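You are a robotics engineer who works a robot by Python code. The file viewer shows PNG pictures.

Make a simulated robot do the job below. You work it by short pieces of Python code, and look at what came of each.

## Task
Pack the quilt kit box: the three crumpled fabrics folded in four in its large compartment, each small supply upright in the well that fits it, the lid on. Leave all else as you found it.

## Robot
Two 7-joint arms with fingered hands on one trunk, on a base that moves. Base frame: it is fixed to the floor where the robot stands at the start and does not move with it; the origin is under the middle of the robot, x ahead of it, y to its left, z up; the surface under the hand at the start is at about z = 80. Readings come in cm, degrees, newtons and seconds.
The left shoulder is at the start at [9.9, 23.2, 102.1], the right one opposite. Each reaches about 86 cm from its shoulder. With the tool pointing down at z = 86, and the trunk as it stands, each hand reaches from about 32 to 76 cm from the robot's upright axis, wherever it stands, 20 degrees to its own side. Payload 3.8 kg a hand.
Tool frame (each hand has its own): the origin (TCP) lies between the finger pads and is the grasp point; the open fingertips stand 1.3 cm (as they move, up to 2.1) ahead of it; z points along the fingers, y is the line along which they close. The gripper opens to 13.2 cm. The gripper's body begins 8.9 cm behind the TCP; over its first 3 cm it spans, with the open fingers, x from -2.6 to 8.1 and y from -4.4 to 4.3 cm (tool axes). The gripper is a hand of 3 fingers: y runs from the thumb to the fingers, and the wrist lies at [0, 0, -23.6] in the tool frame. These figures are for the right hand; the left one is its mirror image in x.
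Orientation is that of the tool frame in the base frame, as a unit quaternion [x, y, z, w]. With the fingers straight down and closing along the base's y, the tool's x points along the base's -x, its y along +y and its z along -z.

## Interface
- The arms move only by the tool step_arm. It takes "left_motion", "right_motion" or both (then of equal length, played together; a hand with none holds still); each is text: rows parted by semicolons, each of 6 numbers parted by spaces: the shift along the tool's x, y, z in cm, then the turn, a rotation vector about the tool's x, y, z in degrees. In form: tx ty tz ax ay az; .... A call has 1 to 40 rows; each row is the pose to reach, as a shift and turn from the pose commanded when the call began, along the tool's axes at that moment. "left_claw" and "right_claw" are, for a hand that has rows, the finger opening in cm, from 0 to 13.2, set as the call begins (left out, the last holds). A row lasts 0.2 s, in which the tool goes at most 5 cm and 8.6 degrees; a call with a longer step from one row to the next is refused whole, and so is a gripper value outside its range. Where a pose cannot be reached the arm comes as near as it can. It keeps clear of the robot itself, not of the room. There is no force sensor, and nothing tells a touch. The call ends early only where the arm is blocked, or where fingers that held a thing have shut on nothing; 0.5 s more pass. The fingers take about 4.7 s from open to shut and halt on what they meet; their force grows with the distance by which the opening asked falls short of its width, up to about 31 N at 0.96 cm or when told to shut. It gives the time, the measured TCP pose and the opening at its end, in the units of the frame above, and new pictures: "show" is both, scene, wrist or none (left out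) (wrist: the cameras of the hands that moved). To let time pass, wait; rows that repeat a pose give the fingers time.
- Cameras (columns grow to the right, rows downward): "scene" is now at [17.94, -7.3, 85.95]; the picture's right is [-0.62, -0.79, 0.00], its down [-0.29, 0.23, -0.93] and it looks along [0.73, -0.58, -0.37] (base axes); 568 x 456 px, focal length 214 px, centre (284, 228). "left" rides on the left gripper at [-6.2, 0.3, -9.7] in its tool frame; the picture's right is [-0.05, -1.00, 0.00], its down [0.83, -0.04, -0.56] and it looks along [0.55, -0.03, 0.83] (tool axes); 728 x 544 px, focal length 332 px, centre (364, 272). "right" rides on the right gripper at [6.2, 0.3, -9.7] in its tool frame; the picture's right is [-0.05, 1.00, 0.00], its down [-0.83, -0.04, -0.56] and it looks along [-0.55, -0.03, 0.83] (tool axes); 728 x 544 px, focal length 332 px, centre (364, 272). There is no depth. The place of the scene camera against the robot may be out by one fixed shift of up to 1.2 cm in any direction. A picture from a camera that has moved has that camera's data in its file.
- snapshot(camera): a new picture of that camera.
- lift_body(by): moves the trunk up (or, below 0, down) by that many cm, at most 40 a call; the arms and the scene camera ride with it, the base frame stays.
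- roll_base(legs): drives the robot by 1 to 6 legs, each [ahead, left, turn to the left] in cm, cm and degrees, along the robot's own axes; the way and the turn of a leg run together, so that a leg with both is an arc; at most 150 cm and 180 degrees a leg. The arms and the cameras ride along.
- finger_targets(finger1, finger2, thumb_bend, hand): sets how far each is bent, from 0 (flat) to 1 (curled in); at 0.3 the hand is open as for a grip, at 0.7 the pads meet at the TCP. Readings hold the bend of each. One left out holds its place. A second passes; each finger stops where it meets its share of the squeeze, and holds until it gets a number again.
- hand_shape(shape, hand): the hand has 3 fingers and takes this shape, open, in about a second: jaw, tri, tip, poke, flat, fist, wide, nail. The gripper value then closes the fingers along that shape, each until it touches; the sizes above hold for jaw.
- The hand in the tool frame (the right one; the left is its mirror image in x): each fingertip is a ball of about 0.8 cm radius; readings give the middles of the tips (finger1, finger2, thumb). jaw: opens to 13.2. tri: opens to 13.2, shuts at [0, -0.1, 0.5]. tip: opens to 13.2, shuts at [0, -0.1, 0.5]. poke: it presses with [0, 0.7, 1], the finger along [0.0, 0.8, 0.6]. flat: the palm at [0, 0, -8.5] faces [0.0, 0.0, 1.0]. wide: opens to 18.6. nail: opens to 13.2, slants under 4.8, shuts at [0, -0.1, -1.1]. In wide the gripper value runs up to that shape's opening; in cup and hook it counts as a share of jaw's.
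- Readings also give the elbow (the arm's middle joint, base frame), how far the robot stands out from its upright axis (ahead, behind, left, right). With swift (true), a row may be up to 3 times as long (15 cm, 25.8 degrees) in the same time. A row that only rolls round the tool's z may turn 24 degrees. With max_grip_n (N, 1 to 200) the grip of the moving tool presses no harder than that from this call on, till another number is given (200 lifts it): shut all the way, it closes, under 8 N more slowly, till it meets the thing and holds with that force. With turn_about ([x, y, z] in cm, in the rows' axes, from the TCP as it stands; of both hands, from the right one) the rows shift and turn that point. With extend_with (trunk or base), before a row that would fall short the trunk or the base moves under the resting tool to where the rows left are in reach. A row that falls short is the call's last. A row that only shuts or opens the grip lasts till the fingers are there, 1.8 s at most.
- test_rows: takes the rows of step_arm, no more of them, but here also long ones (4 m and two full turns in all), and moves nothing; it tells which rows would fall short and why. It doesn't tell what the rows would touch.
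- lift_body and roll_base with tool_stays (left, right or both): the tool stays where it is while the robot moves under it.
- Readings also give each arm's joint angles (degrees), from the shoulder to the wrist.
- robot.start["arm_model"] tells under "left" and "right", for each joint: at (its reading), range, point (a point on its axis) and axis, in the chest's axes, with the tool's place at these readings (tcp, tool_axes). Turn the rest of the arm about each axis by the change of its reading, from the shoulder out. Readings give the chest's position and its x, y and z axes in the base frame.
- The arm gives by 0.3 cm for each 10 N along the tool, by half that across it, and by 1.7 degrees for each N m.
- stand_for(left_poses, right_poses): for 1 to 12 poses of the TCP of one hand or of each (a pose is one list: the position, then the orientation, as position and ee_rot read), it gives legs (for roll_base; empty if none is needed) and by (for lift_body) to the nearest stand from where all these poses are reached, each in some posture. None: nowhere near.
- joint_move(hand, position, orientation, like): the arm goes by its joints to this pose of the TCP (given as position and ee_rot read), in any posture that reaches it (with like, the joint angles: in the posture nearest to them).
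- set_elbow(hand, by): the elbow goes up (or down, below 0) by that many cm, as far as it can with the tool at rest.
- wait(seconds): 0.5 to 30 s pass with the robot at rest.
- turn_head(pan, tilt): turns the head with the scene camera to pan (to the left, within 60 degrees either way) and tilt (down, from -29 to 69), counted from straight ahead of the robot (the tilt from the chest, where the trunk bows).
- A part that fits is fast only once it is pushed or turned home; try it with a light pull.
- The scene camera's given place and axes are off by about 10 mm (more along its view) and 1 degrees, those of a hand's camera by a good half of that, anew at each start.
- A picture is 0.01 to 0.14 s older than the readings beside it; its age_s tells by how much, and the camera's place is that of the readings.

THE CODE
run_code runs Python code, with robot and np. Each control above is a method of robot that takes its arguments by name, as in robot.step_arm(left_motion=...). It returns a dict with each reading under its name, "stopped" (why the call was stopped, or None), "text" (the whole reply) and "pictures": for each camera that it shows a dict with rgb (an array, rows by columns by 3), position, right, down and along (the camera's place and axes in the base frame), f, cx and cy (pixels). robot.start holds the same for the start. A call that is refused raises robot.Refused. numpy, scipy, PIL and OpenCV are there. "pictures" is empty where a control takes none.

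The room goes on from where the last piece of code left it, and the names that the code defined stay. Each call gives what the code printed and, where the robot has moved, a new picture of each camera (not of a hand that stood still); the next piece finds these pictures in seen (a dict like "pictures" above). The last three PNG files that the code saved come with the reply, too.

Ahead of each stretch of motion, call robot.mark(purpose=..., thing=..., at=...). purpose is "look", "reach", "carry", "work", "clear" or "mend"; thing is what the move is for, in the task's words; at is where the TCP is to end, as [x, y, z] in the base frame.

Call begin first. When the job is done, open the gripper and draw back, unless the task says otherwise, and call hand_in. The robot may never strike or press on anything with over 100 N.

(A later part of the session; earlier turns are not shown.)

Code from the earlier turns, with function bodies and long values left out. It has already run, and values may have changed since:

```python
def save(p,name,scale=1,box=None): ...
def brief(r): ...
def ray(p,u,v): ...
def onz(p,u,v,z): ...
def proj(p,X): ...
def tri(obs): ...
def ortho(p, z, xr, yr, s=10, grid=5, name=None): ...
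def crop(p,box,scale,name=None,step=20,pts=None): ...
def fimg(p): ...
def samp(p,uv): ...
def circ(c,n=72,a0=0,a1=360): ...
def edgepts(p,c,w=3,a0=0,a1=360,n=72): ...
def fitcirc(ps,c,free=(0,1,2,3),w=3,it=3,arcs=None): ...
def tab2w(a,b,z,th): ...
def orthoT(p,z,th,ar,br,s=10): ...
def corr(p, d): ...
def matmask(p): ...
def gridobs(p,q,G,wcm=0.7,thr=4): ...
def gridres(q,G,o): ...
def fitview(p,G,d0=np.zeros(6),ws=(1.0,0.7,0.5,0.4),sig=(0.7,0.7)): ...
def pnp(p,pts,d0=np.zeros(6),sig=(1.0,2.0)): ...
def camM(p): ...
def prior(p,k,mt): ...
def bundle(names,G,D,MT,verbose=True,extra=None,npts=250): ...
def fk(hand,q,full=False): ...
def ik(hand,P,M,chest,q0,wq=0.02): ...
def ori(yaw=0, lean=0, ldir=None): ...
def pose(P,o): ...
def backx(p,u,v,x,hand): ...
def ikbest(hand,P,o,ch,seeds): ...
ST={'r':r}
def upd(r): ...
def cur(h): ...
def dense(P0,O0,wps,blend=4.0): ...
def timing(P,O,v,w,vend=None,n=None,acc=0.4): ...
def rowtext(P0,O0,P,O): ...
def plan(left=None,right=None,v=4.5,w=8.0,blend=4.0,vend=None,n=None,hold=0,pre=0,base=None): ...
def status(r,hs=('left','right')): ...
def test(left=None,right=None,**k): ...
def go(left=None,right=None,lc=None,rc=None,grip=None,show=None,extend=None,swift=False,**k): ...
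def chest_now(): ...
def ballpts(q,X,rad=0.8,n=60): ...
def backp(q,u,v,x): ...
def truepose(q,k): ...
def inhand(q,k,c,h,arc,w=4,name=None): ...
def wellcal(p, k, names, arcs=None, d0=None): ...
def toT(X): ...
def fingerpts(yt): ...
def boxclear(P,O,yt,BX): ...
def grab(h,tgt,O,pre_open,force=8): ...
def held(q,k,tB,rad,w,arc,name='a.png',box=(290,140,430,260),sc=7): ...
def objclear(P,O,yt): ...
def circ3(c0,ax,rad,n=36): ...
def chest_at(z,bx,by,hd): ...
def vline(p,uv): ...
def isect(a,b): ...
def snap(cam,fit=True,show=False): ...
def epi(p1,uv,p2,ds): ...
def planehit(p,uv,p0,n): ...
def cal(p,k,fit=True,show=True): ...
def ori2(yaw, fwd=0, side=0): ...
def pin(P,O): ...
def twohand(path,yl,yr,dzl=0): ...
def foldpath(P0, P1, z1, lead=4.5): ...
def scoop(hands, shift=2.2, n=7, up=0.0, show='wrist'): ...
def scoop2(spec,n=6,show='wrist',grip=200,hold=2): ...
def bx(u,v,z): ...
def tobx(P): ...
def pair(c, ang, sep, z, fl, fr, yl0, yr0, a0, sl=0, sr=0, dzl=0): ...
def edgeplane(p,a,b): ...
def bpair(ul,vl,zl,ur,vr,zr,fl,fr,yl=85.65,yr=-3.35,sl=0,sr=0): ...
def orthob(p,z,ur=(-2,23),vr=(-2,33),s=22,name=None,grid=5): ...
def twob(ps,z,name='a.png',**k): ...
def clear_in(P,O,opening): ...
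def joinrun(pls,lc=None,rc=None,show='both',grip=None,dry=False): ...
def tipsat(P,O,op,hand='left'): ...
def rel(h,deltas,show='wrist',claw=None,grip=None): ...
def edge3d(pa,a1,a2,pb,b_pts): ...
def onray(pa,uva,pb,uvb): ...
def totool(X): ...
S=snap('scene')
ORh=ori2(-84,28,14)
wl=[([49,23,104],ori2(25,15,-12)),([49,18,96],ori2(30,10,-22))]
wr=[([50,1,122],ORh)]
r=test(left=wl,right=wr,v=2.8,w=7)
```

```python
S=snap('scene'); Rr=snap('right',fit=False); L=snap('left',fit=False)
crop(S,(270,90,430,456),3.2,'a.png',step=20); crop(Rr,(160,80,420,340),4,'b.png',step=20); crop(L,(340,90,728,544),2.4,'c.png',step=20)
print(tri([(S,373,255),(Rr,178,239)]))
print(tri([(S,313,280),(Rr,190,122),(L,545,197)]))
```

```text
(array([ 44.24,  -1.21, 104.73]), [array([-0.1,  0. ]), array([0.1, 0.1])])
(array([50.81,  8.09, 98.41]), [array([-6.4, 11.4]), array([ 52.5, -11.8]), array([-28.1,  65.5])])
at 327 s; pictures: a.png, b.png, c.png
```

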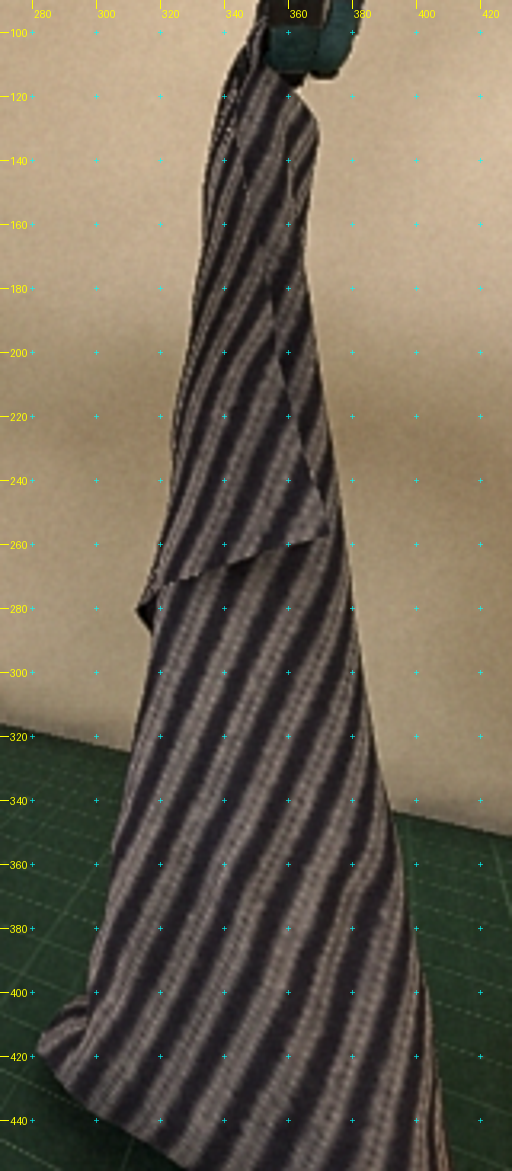

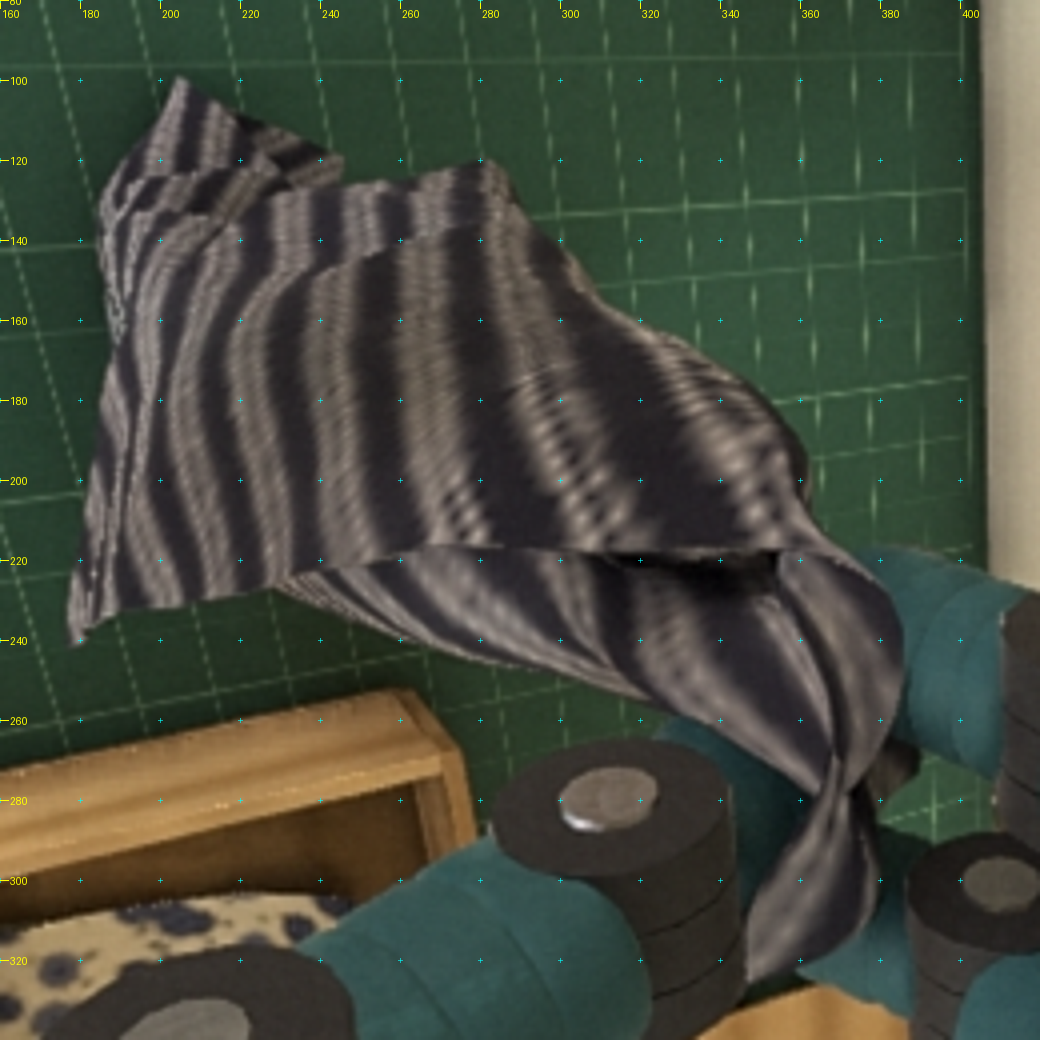

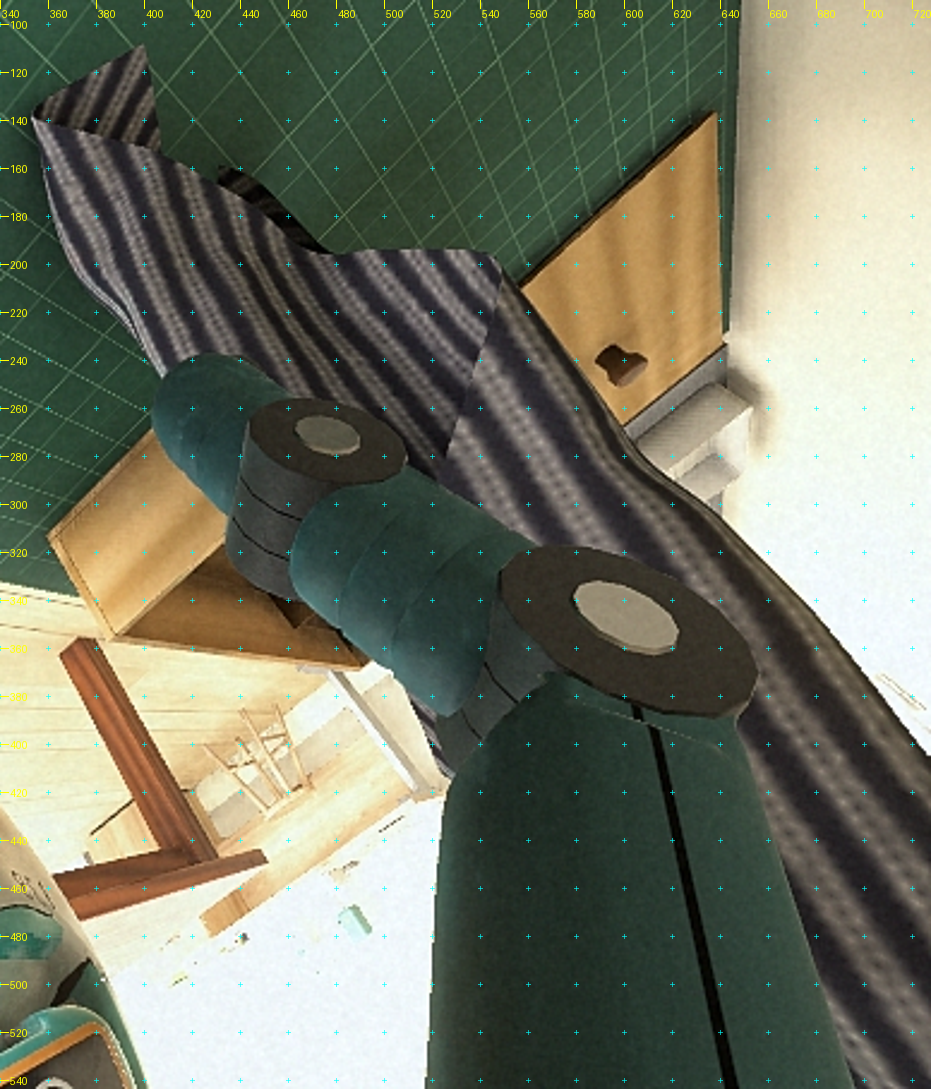

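```python
ORh=ori2(-152,27,4)
wr=[([57,0,126],ORh)]
OL1=ori(-15,58,-15)
wl=[([45,17,106],OL1)]
print(ik('right',wr[0][0],ORh.as_matrix(),chest_now(),np.array(ST['r']['right_joint angles']))[:2])
print(ik('left',wl[0][0],OL1.as_matrix(),chest_now(),np.array(ST['r']['left_joint angles']))[:2])
print(ik('left',[53,4,108],OL1.as_matrix(),chest_now(),np.array(ST['r']['left_joint angles'])))
r=test(left=wl,right=wr,v=2.2,w=6)
```

```text
(array([144.24,  23.16, -77.65,  52.82,  99.07, -93.37, 124.81]), np.float64(0.0006774628775661922))
(array([  27.74,  140.82,  -20.92,  141.  , -161.  ,   11.41,   24.57]), np.float64(4.183423439358889))
(array([  81.81,   74.28,  -46.3 ,  141.  , -134.23,   78.34,  -17.14]), np.float64(0.018820392741131092), array([[  5.81,   6.83, 113.95],
       [  8.2 ,  13.23, 114.95],
       [ 13.62,  21.24, 115.03],
       [ 28.64,  38.31, 115.9 ],
       [ 32.22,  29.17, 117.75],
       [ 33.66,   9.19, 120.53],
       [ 38.16,   7.98, 117.61]]))
16 rows: left hand would fall short: row 14, 15, 16 (row 14: joint 4 at its end (1 is at the shoulder); short by 0.4 cm and 4.0 degrees; the last pose is in reach with the trunk moved by -15.0 cm; with extend_with the robot looks for a place from which the rows are in reach)
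left fingertips at the last pose, as now bent (base frame): [[46.6, 19.0, 106.7], [45.3, 19.2, 104.7], [44.7, 14.6, 105.8]]
right fingertips at the last pose, as now bent (base frame): [[58.5, -0.1, 126.0], [56.0, -0.3, 125.3], [57.0, 0.4, 125.6]]
at 327 s; pictures: scene
```

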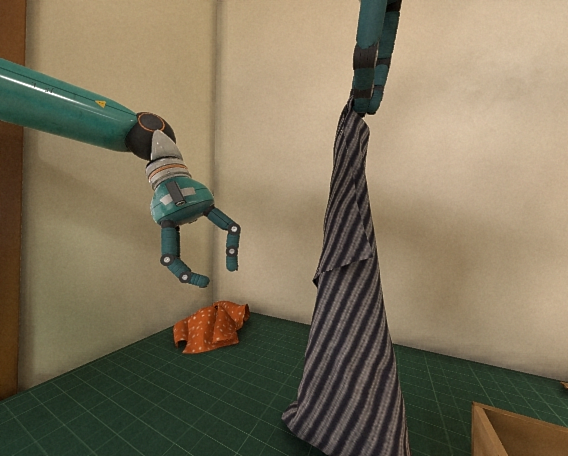

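```python
ORh=ori2(-188,26,4)
wr=[([55,-1,126],ori2(-135,27,9)),([56,-2,126],ORh)]
OL1=ori(-55,56,-55)
wl=[([48,17,107],OL1)]
print(ik('right',wr[-1][0],ORh.as_matrix(),chest_now(),np.array([144,23,-77,52,99,-93,150.]))[:2])
print(ik('left',wl[0][0],OL1.as_matrix(),chest_now(),np.array(ST['r']['left_joint angles'])))
r=test(left=wl,right=wr,v=2.2,w=7)
if 'every row' in r['text']:
    robot.mark(purpose='work',thing='striped fabric',at=[56,-2,126])
    go(left=wl,right=wr,v=2.2,w=7,vend=1.0,show='both'); print(ST['r']['right_fingertips'])
```

```text
(array([143.74,  27.8 , -77.2 ,  59.54, 100.33, -94.06, 163.05]), np.float64(0.000388043096979547))
(array([ 107.97,  115.44,  -94.19,  122.57,  -34.89,   34.8 , -142.9 ]), np.float64(0.0035459855781885615), array([[  5.81,   6.83, 113.95],
       [  8.39,  12.96, 115.81],
       [  7.78,  22.22, 118.51],
       [  9.32,  44.06, 124.74],
       [ 19.08,  42.24, 123.73],
       [ 36.76,  33.04, 120.21],
       [ 39.37,  29.31, 117.14]]))
17 rows: every row is in reach
left fingertips at the last pose, as now bent (base frame): [[50.5, 17.5, 107.7], [49.6, 18.5, 105.7], [46.2, 15.4, 106.8]]
right fingertips at the last pose, as now bent (base frame): [[57.2, -2.8, 125.8], [55.0, -1.5, 125.4], [56.2, -1.6, 125.7]]
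t 330.5 stopped: None base [2.35, -10.42, 0.3] chest [4.03, -10.56, 114.51]
  left [48.04, 17.02, 107.02] [0.406, 0.782, -0.219, 0.42] open 3.04 q [99.7, 115.6, -86.4, 122.5, -32.1, 34.1, -145.0] elb [9.32, 43.99, 125.0]
  right [56.03, -2.05, 125.99] [0.972, -0.068, 0.222, -0.049] open 0.0 q [144.9, 27.9, -79.4, 59.3, 102.2, -93.2, 162.7] elb [33.3, -28.71, 136.81]
    left rows 17 err [0.04 0.02 0.02] deg 0.54
    right rows 17 err [ 0.03 -0.05 -0.01] deg 0.14
[[1.23, 0.67, 0.73], [-1.18, -0.36, 0.23], [0.02, -0.29, 0.28]]
at 331 s; pictures: scene, right, left
```

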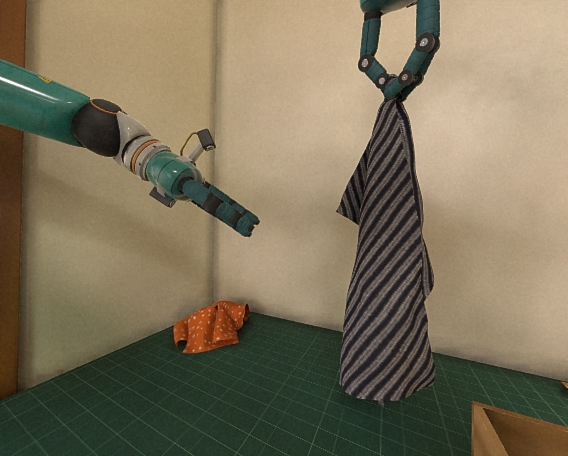

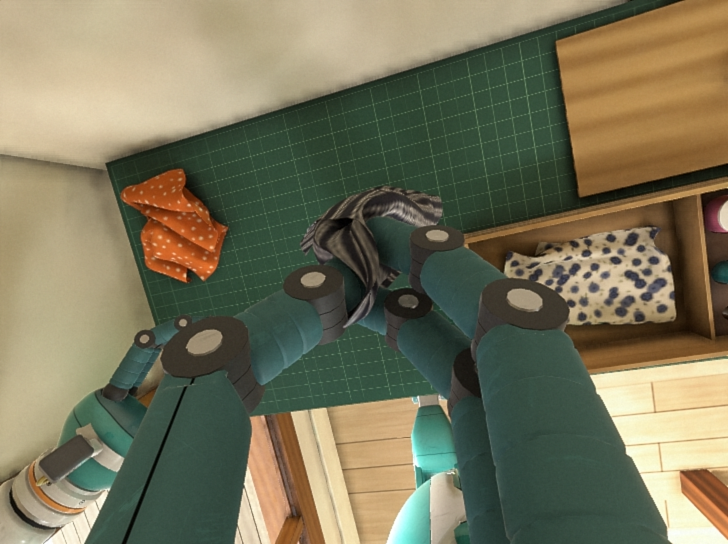

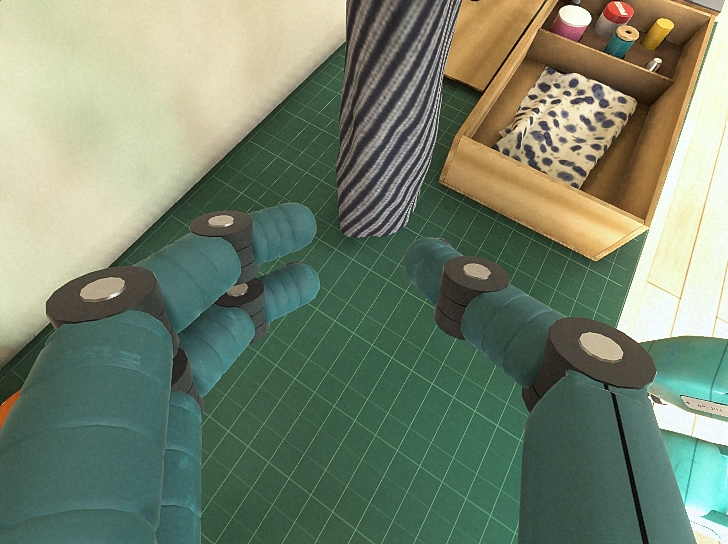

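```python
S=snap('scene'); Rr=snap('right',fit=False); L=snap('left',fit=False)
crop(S,(310,90,450,270),5.5,'a.png',step=10); crop(Rr,(280,170,460,340),6,'b.png',step=10)
X,res=tri([(S,336,211),(Rr,300,248)]); print(X,res)
```

```text
[ 56.54   5.81 109.78] [array([0.5, 0.2]), array([-0.8,  0.4])]
at 331 s; pictures: a.png, b.png
```

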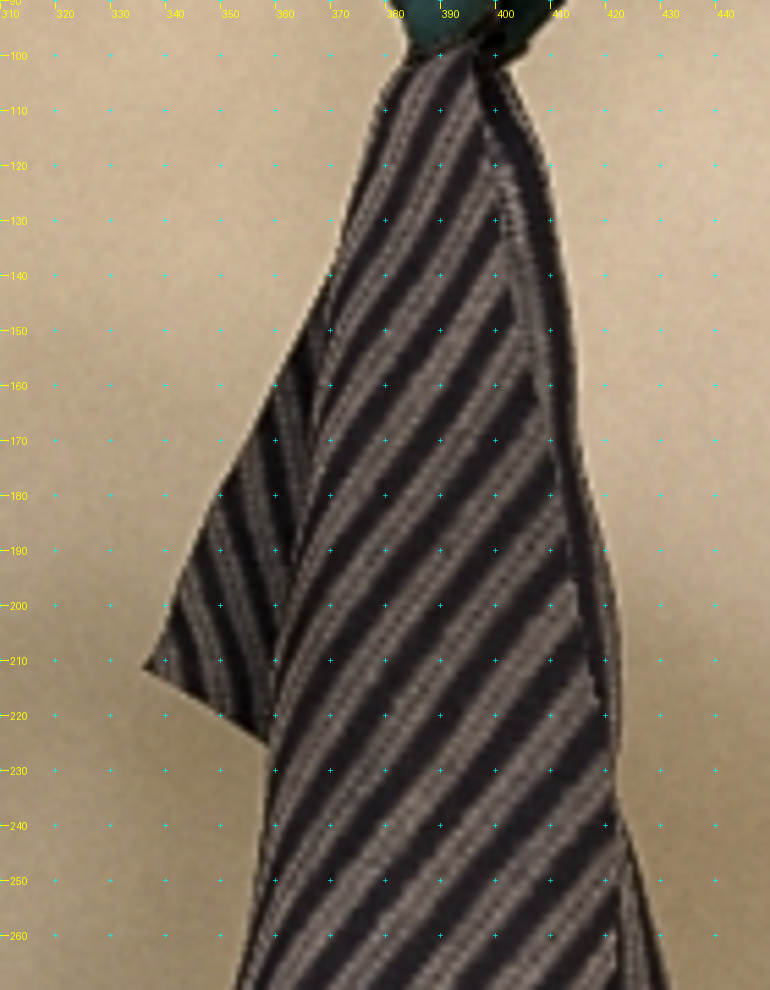

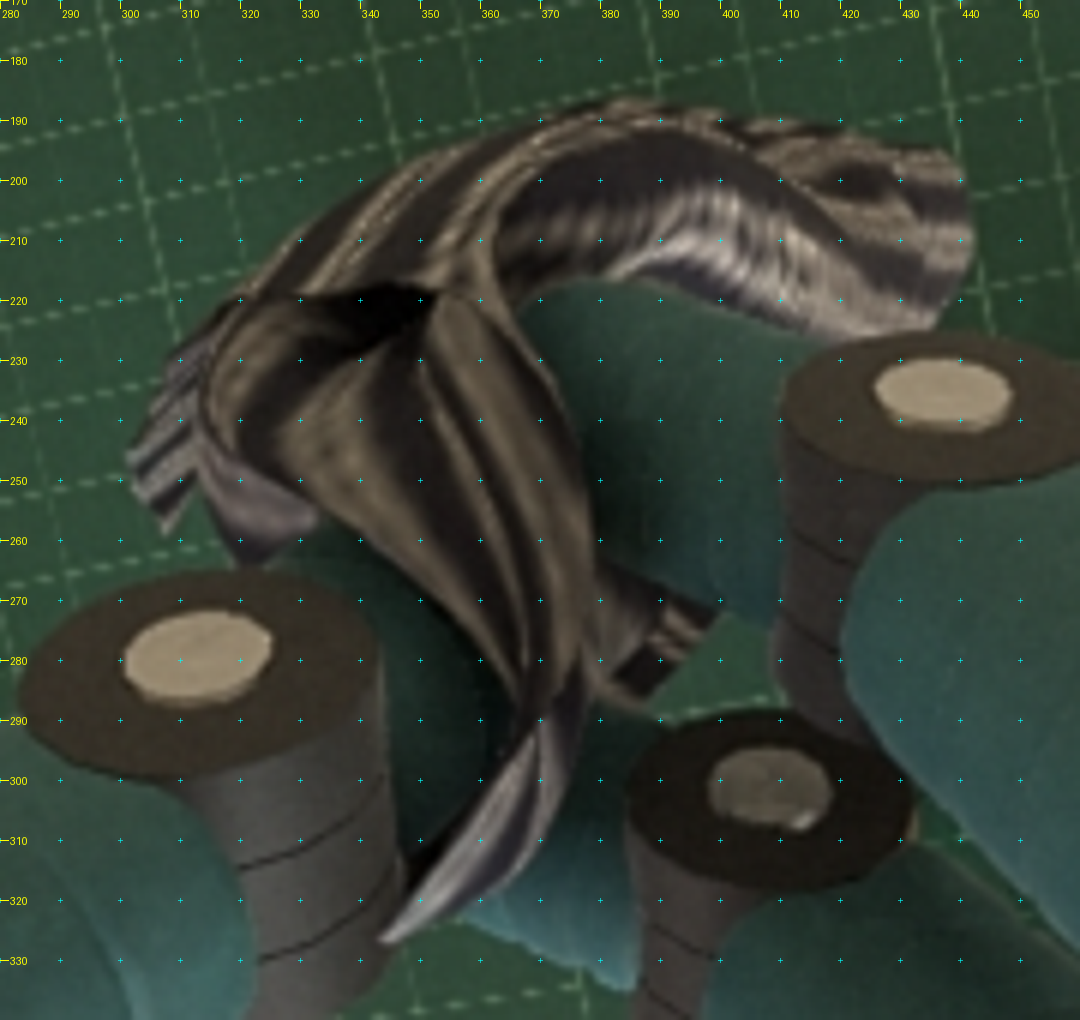

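```python
c4,res=tri([(S,336,211.3),(Rr,307,259)]); print(c4,res)
o,n=edgeplane(S,(336,211.3),(358,225))
for uv in [(307,259),(303,253),(301,247),(307,233),(318,221)]: print(uv,planehit(Rr,uv,o,n))
print(proj(L,c4))
```

```text
[ 55.49   5.45 109.62] [array([0.8, 0.3]), array([-1.3,  0.6])]
(307, 259) [ 55.53   5.36 109.53]
(303, 253) [ 56.09   5.59 109.62]
(301, 247) [ 56.63   5.68 109.62]
(307, 233) [ 57.75   5.11 109.14]
(318, 221) [ 58.66   4.16 108.44]
[380.97 -48.24]
at 331 s; pictures: none, as the robot has not moved
```

```python
OL1=ori(-38,66,-38); dA=OL1.apply([0,0,1]); pp=np.array([57.6,4.4,111.05]); offl=np.array([0.15,0,0.2])
tg=pp-offl-dA*0.45
wl=[(tg-dA*5.5,OL1)]
r=test(left=wl+[(tg,OL1)],v=2.2,w=7)
if 'every row' in r['text']:
    robot.mark(purpose='reach',thing='striped fabric',at=[float(x) for x in tg])
    go(left=wl,v=2.2,w=7,vend=0.8,lc=2.8,show='both')
    S=snap('scene'); L=snap('left',fit=False); crop(S,(270,130,420,270),6.5,'a.png',step=10); crop(L,(250,0,500,300),3.5,'b.png',step=20)
```

```text
10 rows: every row is in reach
left fingertips at the last pose, as now bent (base frame): [[59.2, 5.9, 111.8], [58.4, 6.4, 109.6], [55.8, 2.5, 110.8]]
t 333.2 stopped: None base [2.35, -10.43, 0.3] chest [3.99, -10.58, 114.55]
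  left [53.09, 7.7, 113.18] [0.276, 0.795, -0.178, 0.511] open 2.89 q [105.8, 103.3, -79.2, 133.7, -108.4, 23.3, -50.7] elb [16.0, 42.99, 125.09]
    left rows 7 err [-0.08 -0.05 -0.09] deg 0.61
at 333 s; pictures: scene, left, a.png, b.png
```

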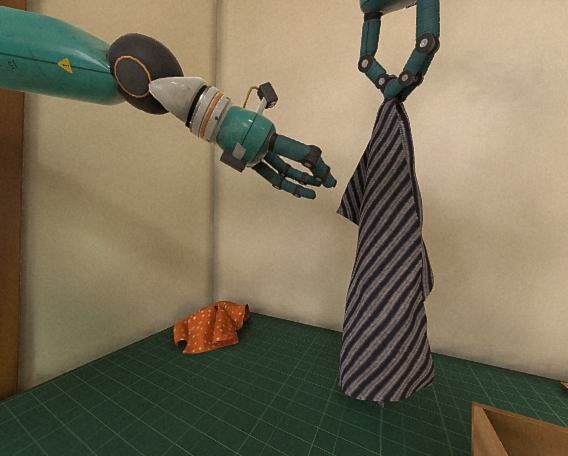

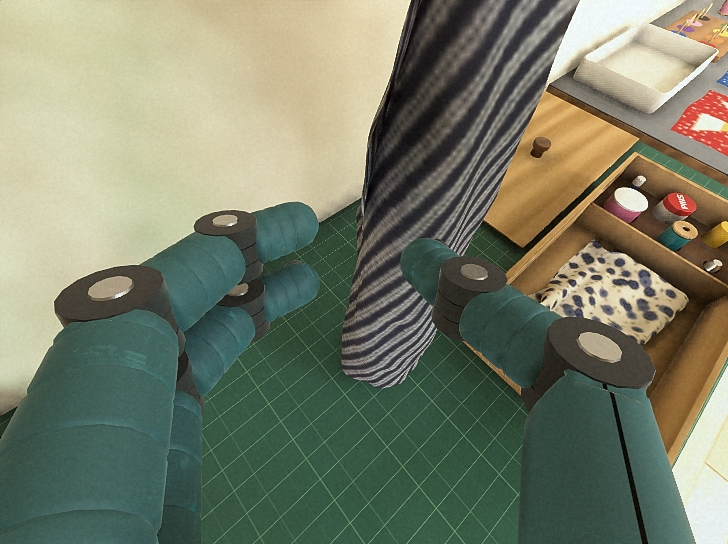

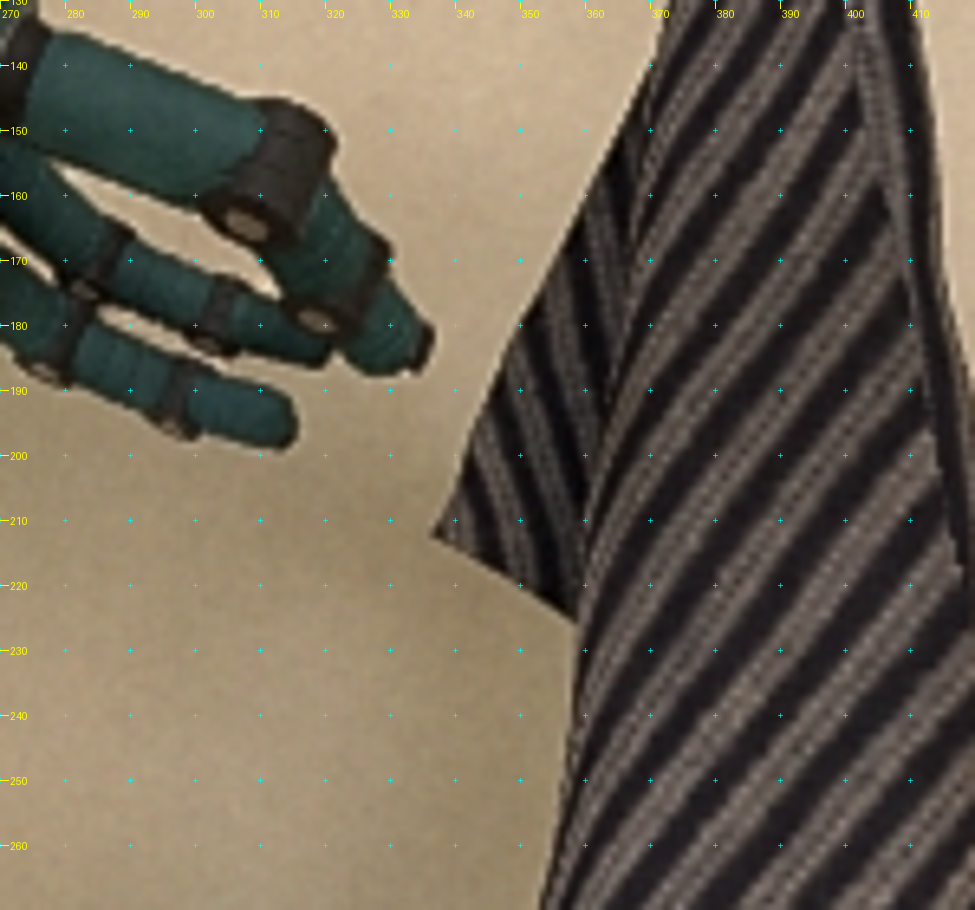

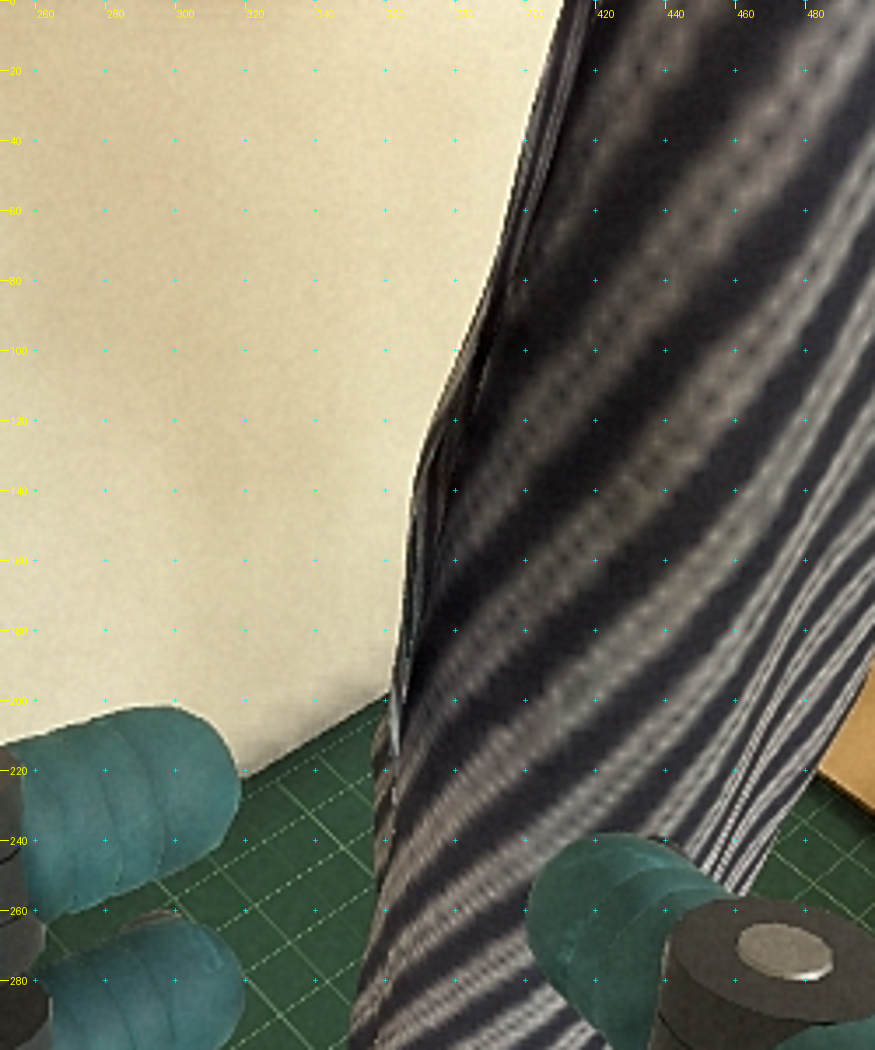

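```python
Pt_,Ot_=truepose(L,'L')
X,res=onray(L,(363,216),S,(336,212)); print(X,totool(X),res)
o,n=edgeplane(L,(363,216),(369,135))
for uv in [(341,200),(348,183),(358,225)]: 
    Y=planehit(S,uv,o,n); print(uv,Y,totool(Y))
```

```text
[ 56.54   4.72 110.5 ] [ 0.56 -0.16  5.31] [array([-7.6, 12. ]), array([ 3.8, -2.6])]
(341, 200) [ 56.16   5.03 111.49] [-0.14 -0.15  4.46]
(348, 183) [ 57.06   4.23 114.17] [-3.08 -0.23  4.45]
(358, 225) [ 58.63   2.99 107.75] [ 1.95 -0.23  8.92]
at 333 s; pictures: none, as the robot has not moved
```

```python
T=Pt_+Ot_.apply(np.array(ST['r']['left_fingertips'])); print(proj(S,T), proj(L,T), Pt_-cur('left')[0])
crop(S,(290,160,370,230),12,'a.png',step=10,pts=proj(S,T)); crop(L,(330,170,420,300),8,'b.png',step=10)
```

```text
[[315.57 184.09]
 [309.16 197.42]
 [328.13 184.87]] [[296.   222.27]
 [297.3  281.34]
 [423.38 259.27]] [-0.07 -0.    0.02]
at 333 s; pictures: a.png, b.png
```

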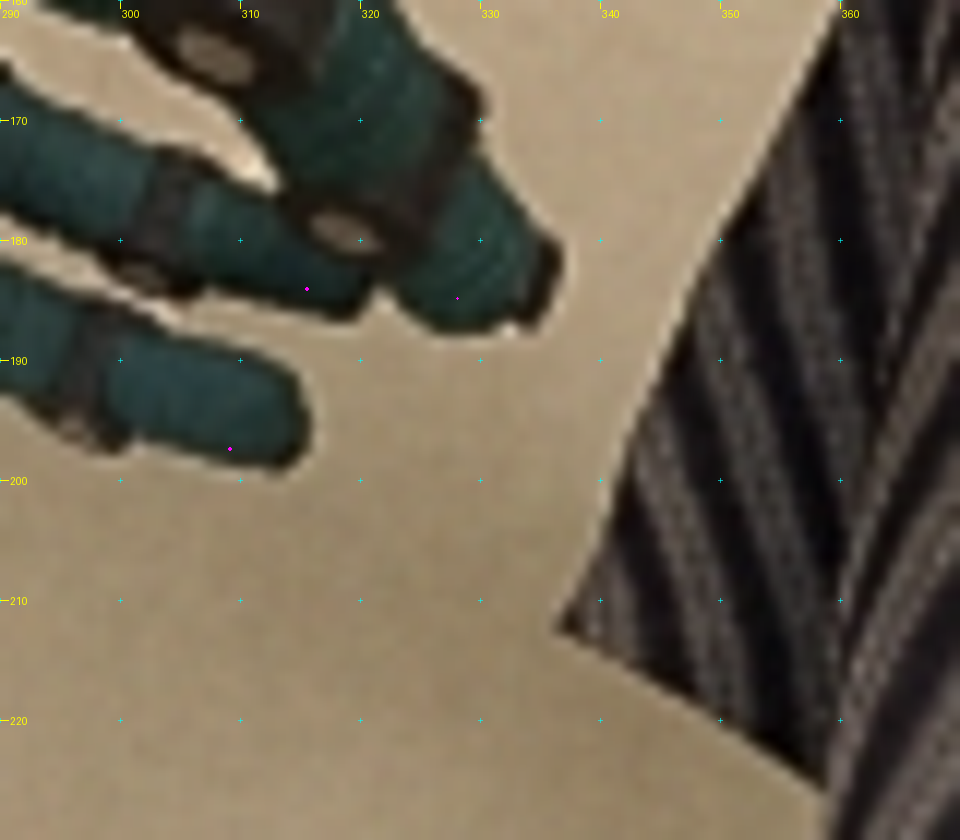

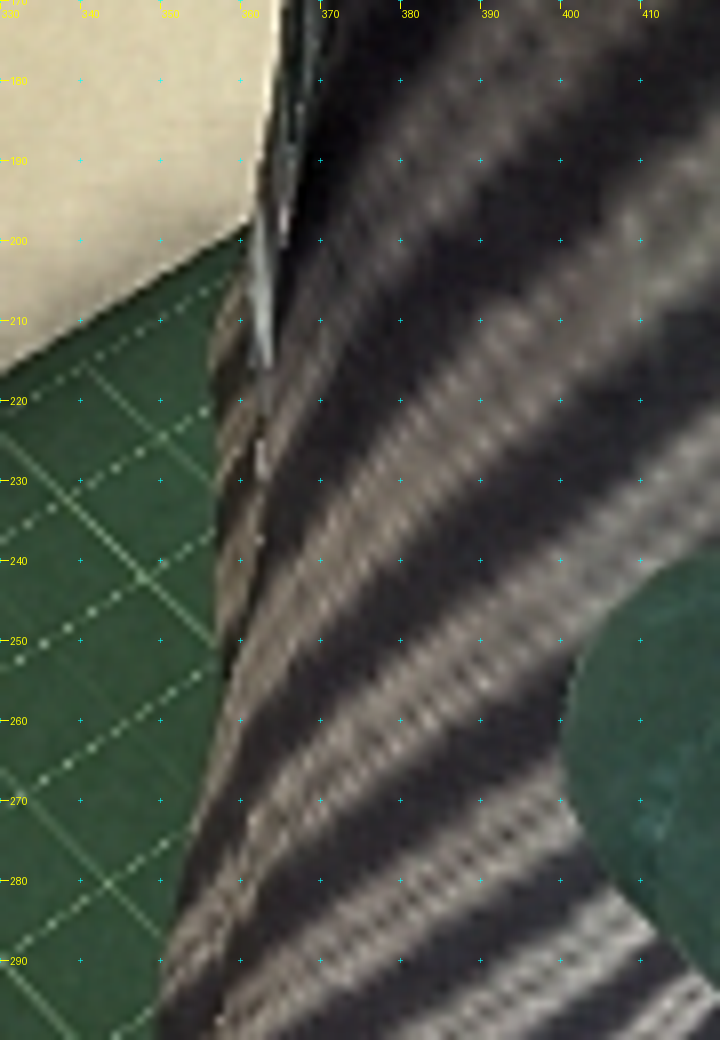

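```python
X,res=onray(L,(362.5,238),S,(334.2,214.8)); print(X,totool(X),res)
P0,O0=cur('left'); tg=P0+O0.apply([-0.25,-0.1,5.8])
robot.mark(purpose='reach',thing='striped fabric',at=[float(x) for x in tg])
go(left=[(tg,O0)],v=1.6,vend=0.7,show='wrist')
S=snap('scene'); crop(S,(300,150,400,250),9,'a.png',step=10)
```

```text
[ 55.94   5.17 109.73] [ 1.58 -0.18  4.95] [array([-5.1,  7.8]), array([ 2.7, -1.6])]
t 334.8 stopped: None base [2.35, -10.42, 0.3] chest [3.99, -10.56, 114.55]
  left [57.27, 4.38, 111.04] [0.275, 0.795, -0.177, 0.511] open 2.89 q [102.0, 91.9, -77.4, 127.6, -121.3, 25.8, -40.4] elb [22.08, 41.21, 123.71]
    left rows 5 err [0.02 0.1  0.04] deg 0.15
at 335 s; pictures: scene, left, a.png
```

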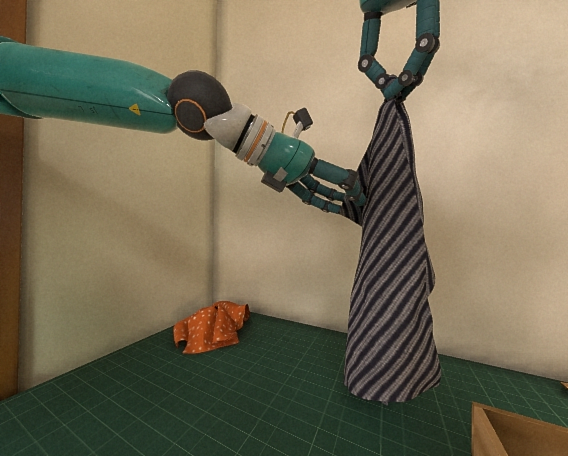

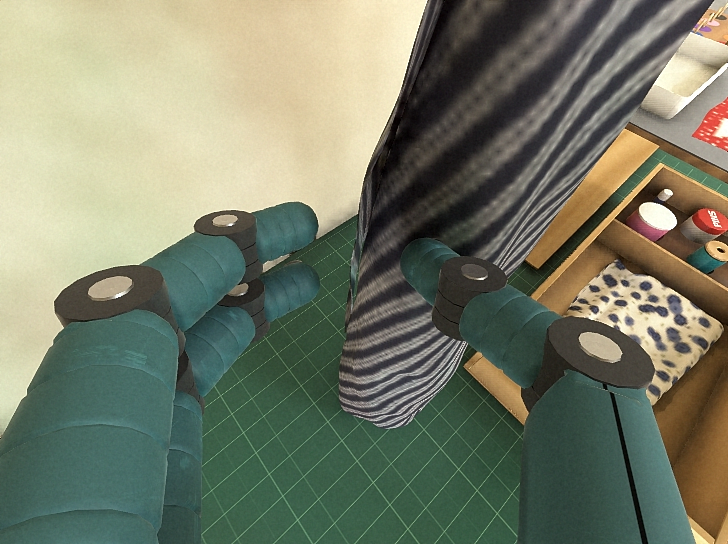

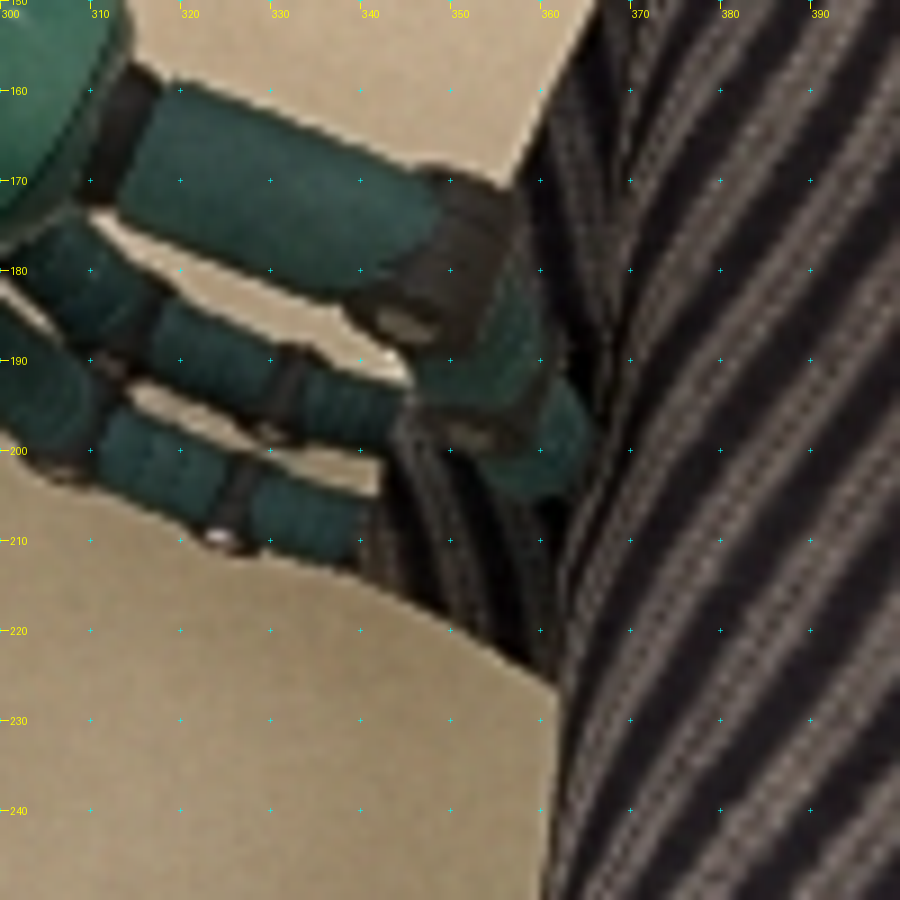

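```python
r=upd(robot.step_arm(left_motion='0 0 0 0 0 0',left_claw=0,max_grip_n=200,show='both')); status(r,['left']); print(r['left_fingertips'])
crop(r['pictures']['left'],(280,150,460,350),5,'a.png',step=0)
```

```text
t 337.9 stopped: None base [2.35, -10.42, 0.3] chest [4.0, -10.57, 114.55]
  left [57.26, 4.37, 110.96] [0.276, 0.795, -0.178, 0.511] open 0.0 q [101.8, 91.9, -77.4, 127.6, -121.6, 25.7, -40.3] elb [22.1, 41.2, 123.61]
[[-1.21, 0.41, 0.41], [1.17, 0.3, 0.45], [-0.06, -0.53, 0.26]]
at 338 s; pictures: scene, left, a.png
```

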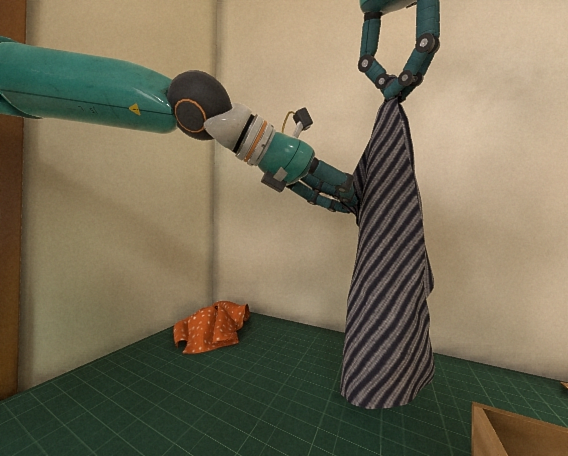

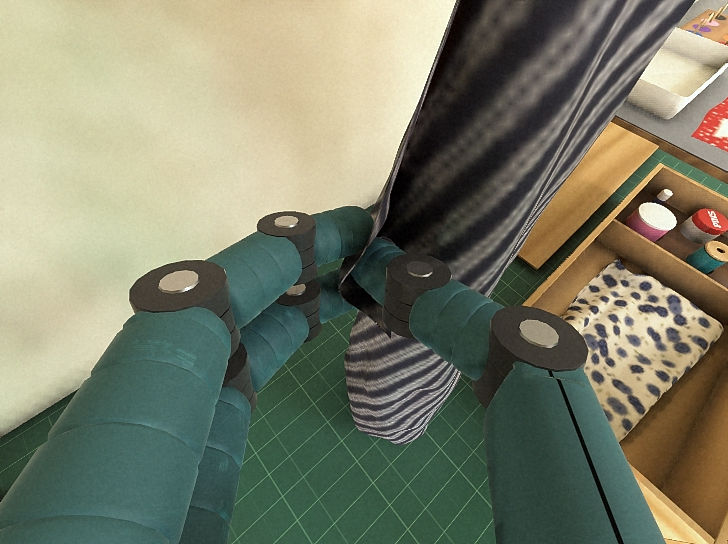

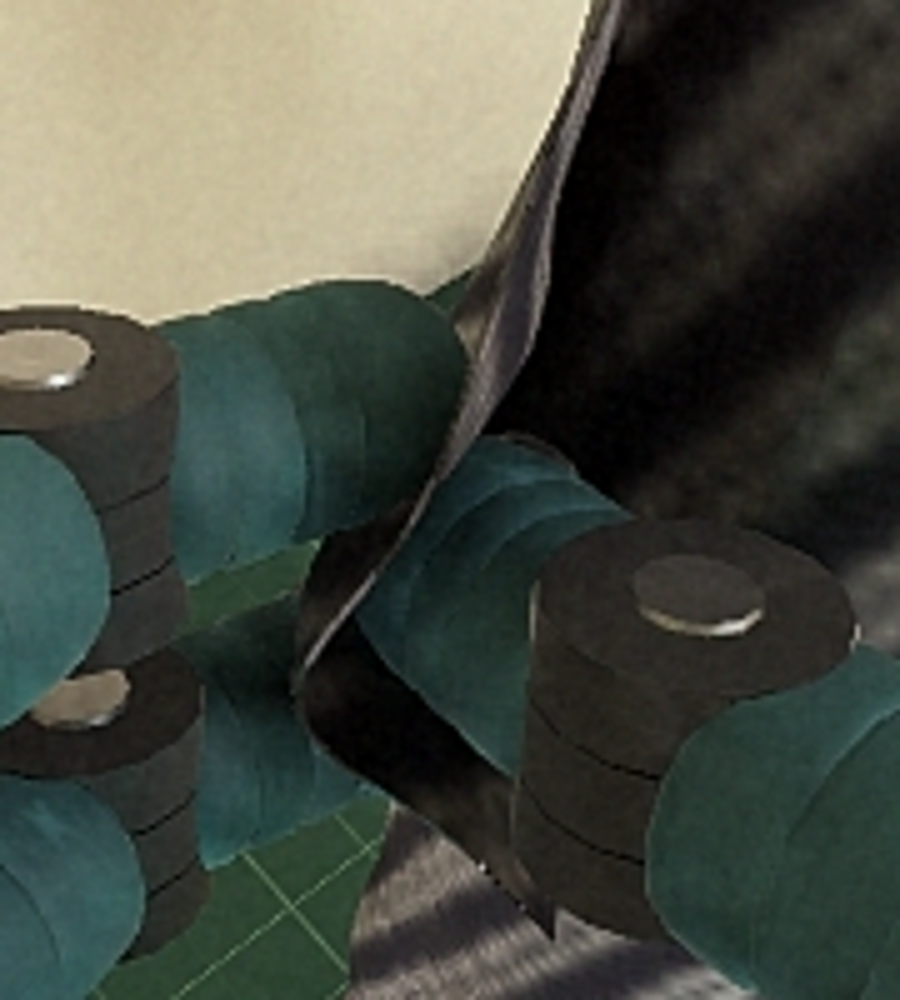

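```python
OLs=ori2(-90,28,-20); ORs=ori2(-86,28,6)
wl=[([56.5,11,116],ori(-55,52,-48)),(pin([54.5,19.5,123.5],OLs),OLs)]
wr=[([55.5,-1.8,125],ori2(-140,27,5)),(pin([54.5,-1.0,124],ORs),ORs)]
print(ik('left',wl[-1][0],OLs.as_matrix(),chest_now(),np.array(ST['r']['left_joint angles']))[:2])
r=test(left=wl,right=wr,v=2.2,w=7)
if 'every row' in r['text']:
    robot.mark(purpose='work',thing='striped fabric',at=[54.5,19.5,123.5])
    go(left=wl,right=wr,v=2.2,w=7,vend=1.0,show='both'); print(ST['r']['left_fingertips'],ST['r']['right_fingertips'])
```

```text
(array([ 115.79,   91.72,  -60.13,   93.75,  -67.3 ,   85.44, -143.77]), np.float64(0.002144644194472643))
17 rows: every row is in reach
left fingertips at the last pose, as now bent (base frame): [[54.7, 18.4, 124.2], [54.8, 20.6, 123.3], [53.9, 19.5, 123.4]]
right fingertips at the last pose, as now bent (base frame): [[55.0, 0.3, 124.3], [54.2, -2.2, 124.0], [54.2, -1.0, 123.9]]
t 342.3 stopped: None base [2.35, -10.43, 0.3] chest [4.08, -10.61, 114.38]
  left [54.23, 19.65, 123.9] [0.673, 0.677, 0.049, 0.293] open 0.0 q [127.0, 93.4, -74.1, 94.2, -64.4, 82.0, -144.9] elb [20.29, 40.08, 128.9]
  right [54.27, -1.0, 124.33] [0.66, 0.709, 0.203, 0.144] open 0.0 q [141.9, 30.3, -74.5, 70.0, 97.2, -91.8, 68.9] elb [34.31, -30.41, 135.81]
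    left rows 16 err [-0.06  0.    0.03] deg 0.36
    right rows 16 err [-0.02  0.05 -0.06] deg 0.3
[[-1.13, 0.31, 0.37], [1.17, 0.3, 0.45], [-0.03, -0.39, 0.19]] [[1.16, 0.45, 0.62], [-1.16, -0.15, 0.13], [-0.02, -0.3, 0.33]]
at 342 s; pictures: scene, right, left
```

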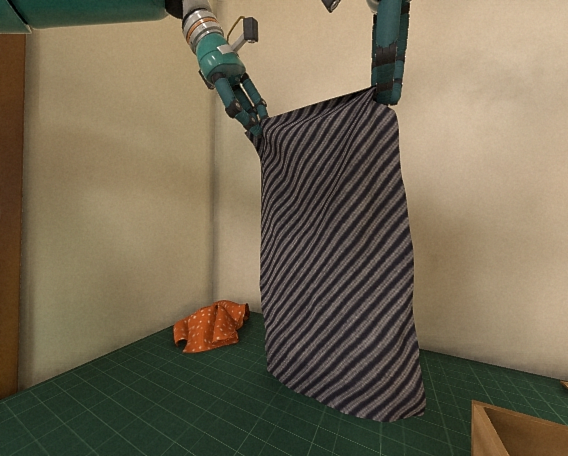

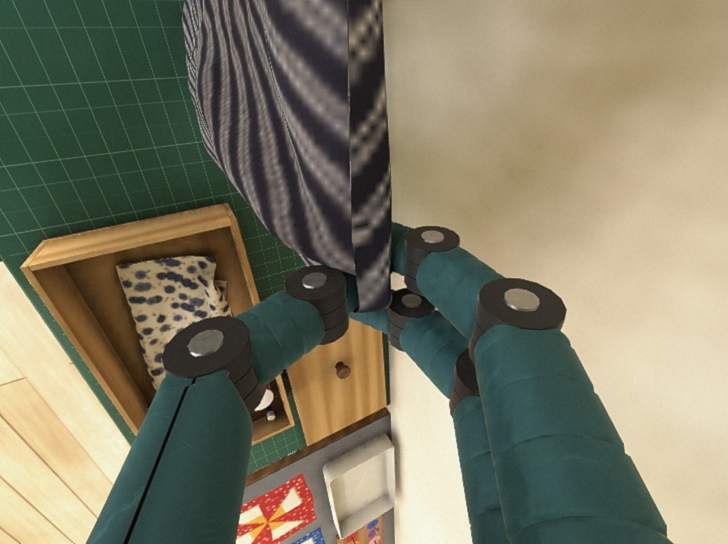

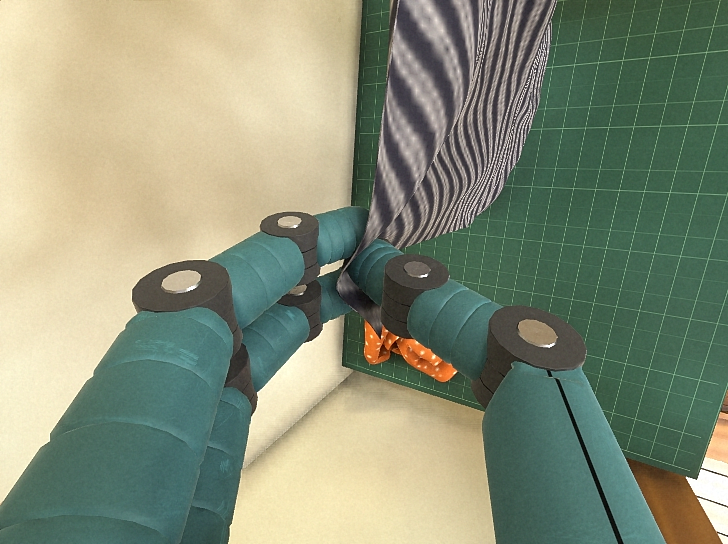

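```python
S=snap('scene'); Rr=snap('right',fit=False); L=snap('left',fit=False)
crop(S,(240,320,450,440),5,'a.png',step=10); crop(Rr,(170,0,400,300),3.2,'b.png',step=20); crop(L,(360,0,580,270),3.5,'c.png',step=20)
for uv in [(267,372),(300,393),(350,414),(390,421),(425,412)]:
    print(uv,[(onz(S,*uv,z).round(1).tolist(),proj(L,onz(S,*uv,z)).round().tolist(),proj(Rr,onz(S,*uv,z)).round().tolist()) for z in (82,84,86)])
```

```text
(267, 372) [([54.5, 17.1, 82.0], [493.0, 206.0], [185.0, -38.0]), ([52.1, 15.4, 84.0], [513.0, 195.0], [164.0, -26.0]), ([49.6, 13.7, 86.0], [537.0, 183.0], [140.0, -14.0])]
(300, 393) [([53.2, 10.1, 82.0], [514.0, 156.0], [188.0, 39.0]), ([50.9, 9.0, 84.0], [535.0, 146.0], [168.0, 47.0]), ([48.5, 7.8, 86.0], [559.0, 134.0], [145.0, 57.0])]
(350, 414) [([53.4, 2.7, 82.0], [526.0, 97.0], [204.0, 109.0]), ([51.0, 2.2, 84.0], [548.0, 88.0], [185.0, 114.0]), ([48.6, 1.6, 86.0], [573.0, 77.0], [163.0, 121.0])]
(390, 421) [([55.1, -2.0, 82.0], [521.0, 58.0], [224.0, 147.0]), ([52.5, -2.2, 84.0], [543.0, 49.0], [206.0, 151.0]), ([50.0, -2.3, 86.0], [569.0, 39.0], [185.0, 156.0])]
(425, 412) [([59.1, -6.0, 82.0], [496.0, 25.0], [259.0, 174.0]), ([56.3, -5.9, 84.0], [518.0, 17.0], [241.0, 178.0]), ([53.4, -5.7, 86.0], [543.0, 7.0], [221.0, 182.0])]
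at 343 s; pictures: a.png, b.png, c.png
```

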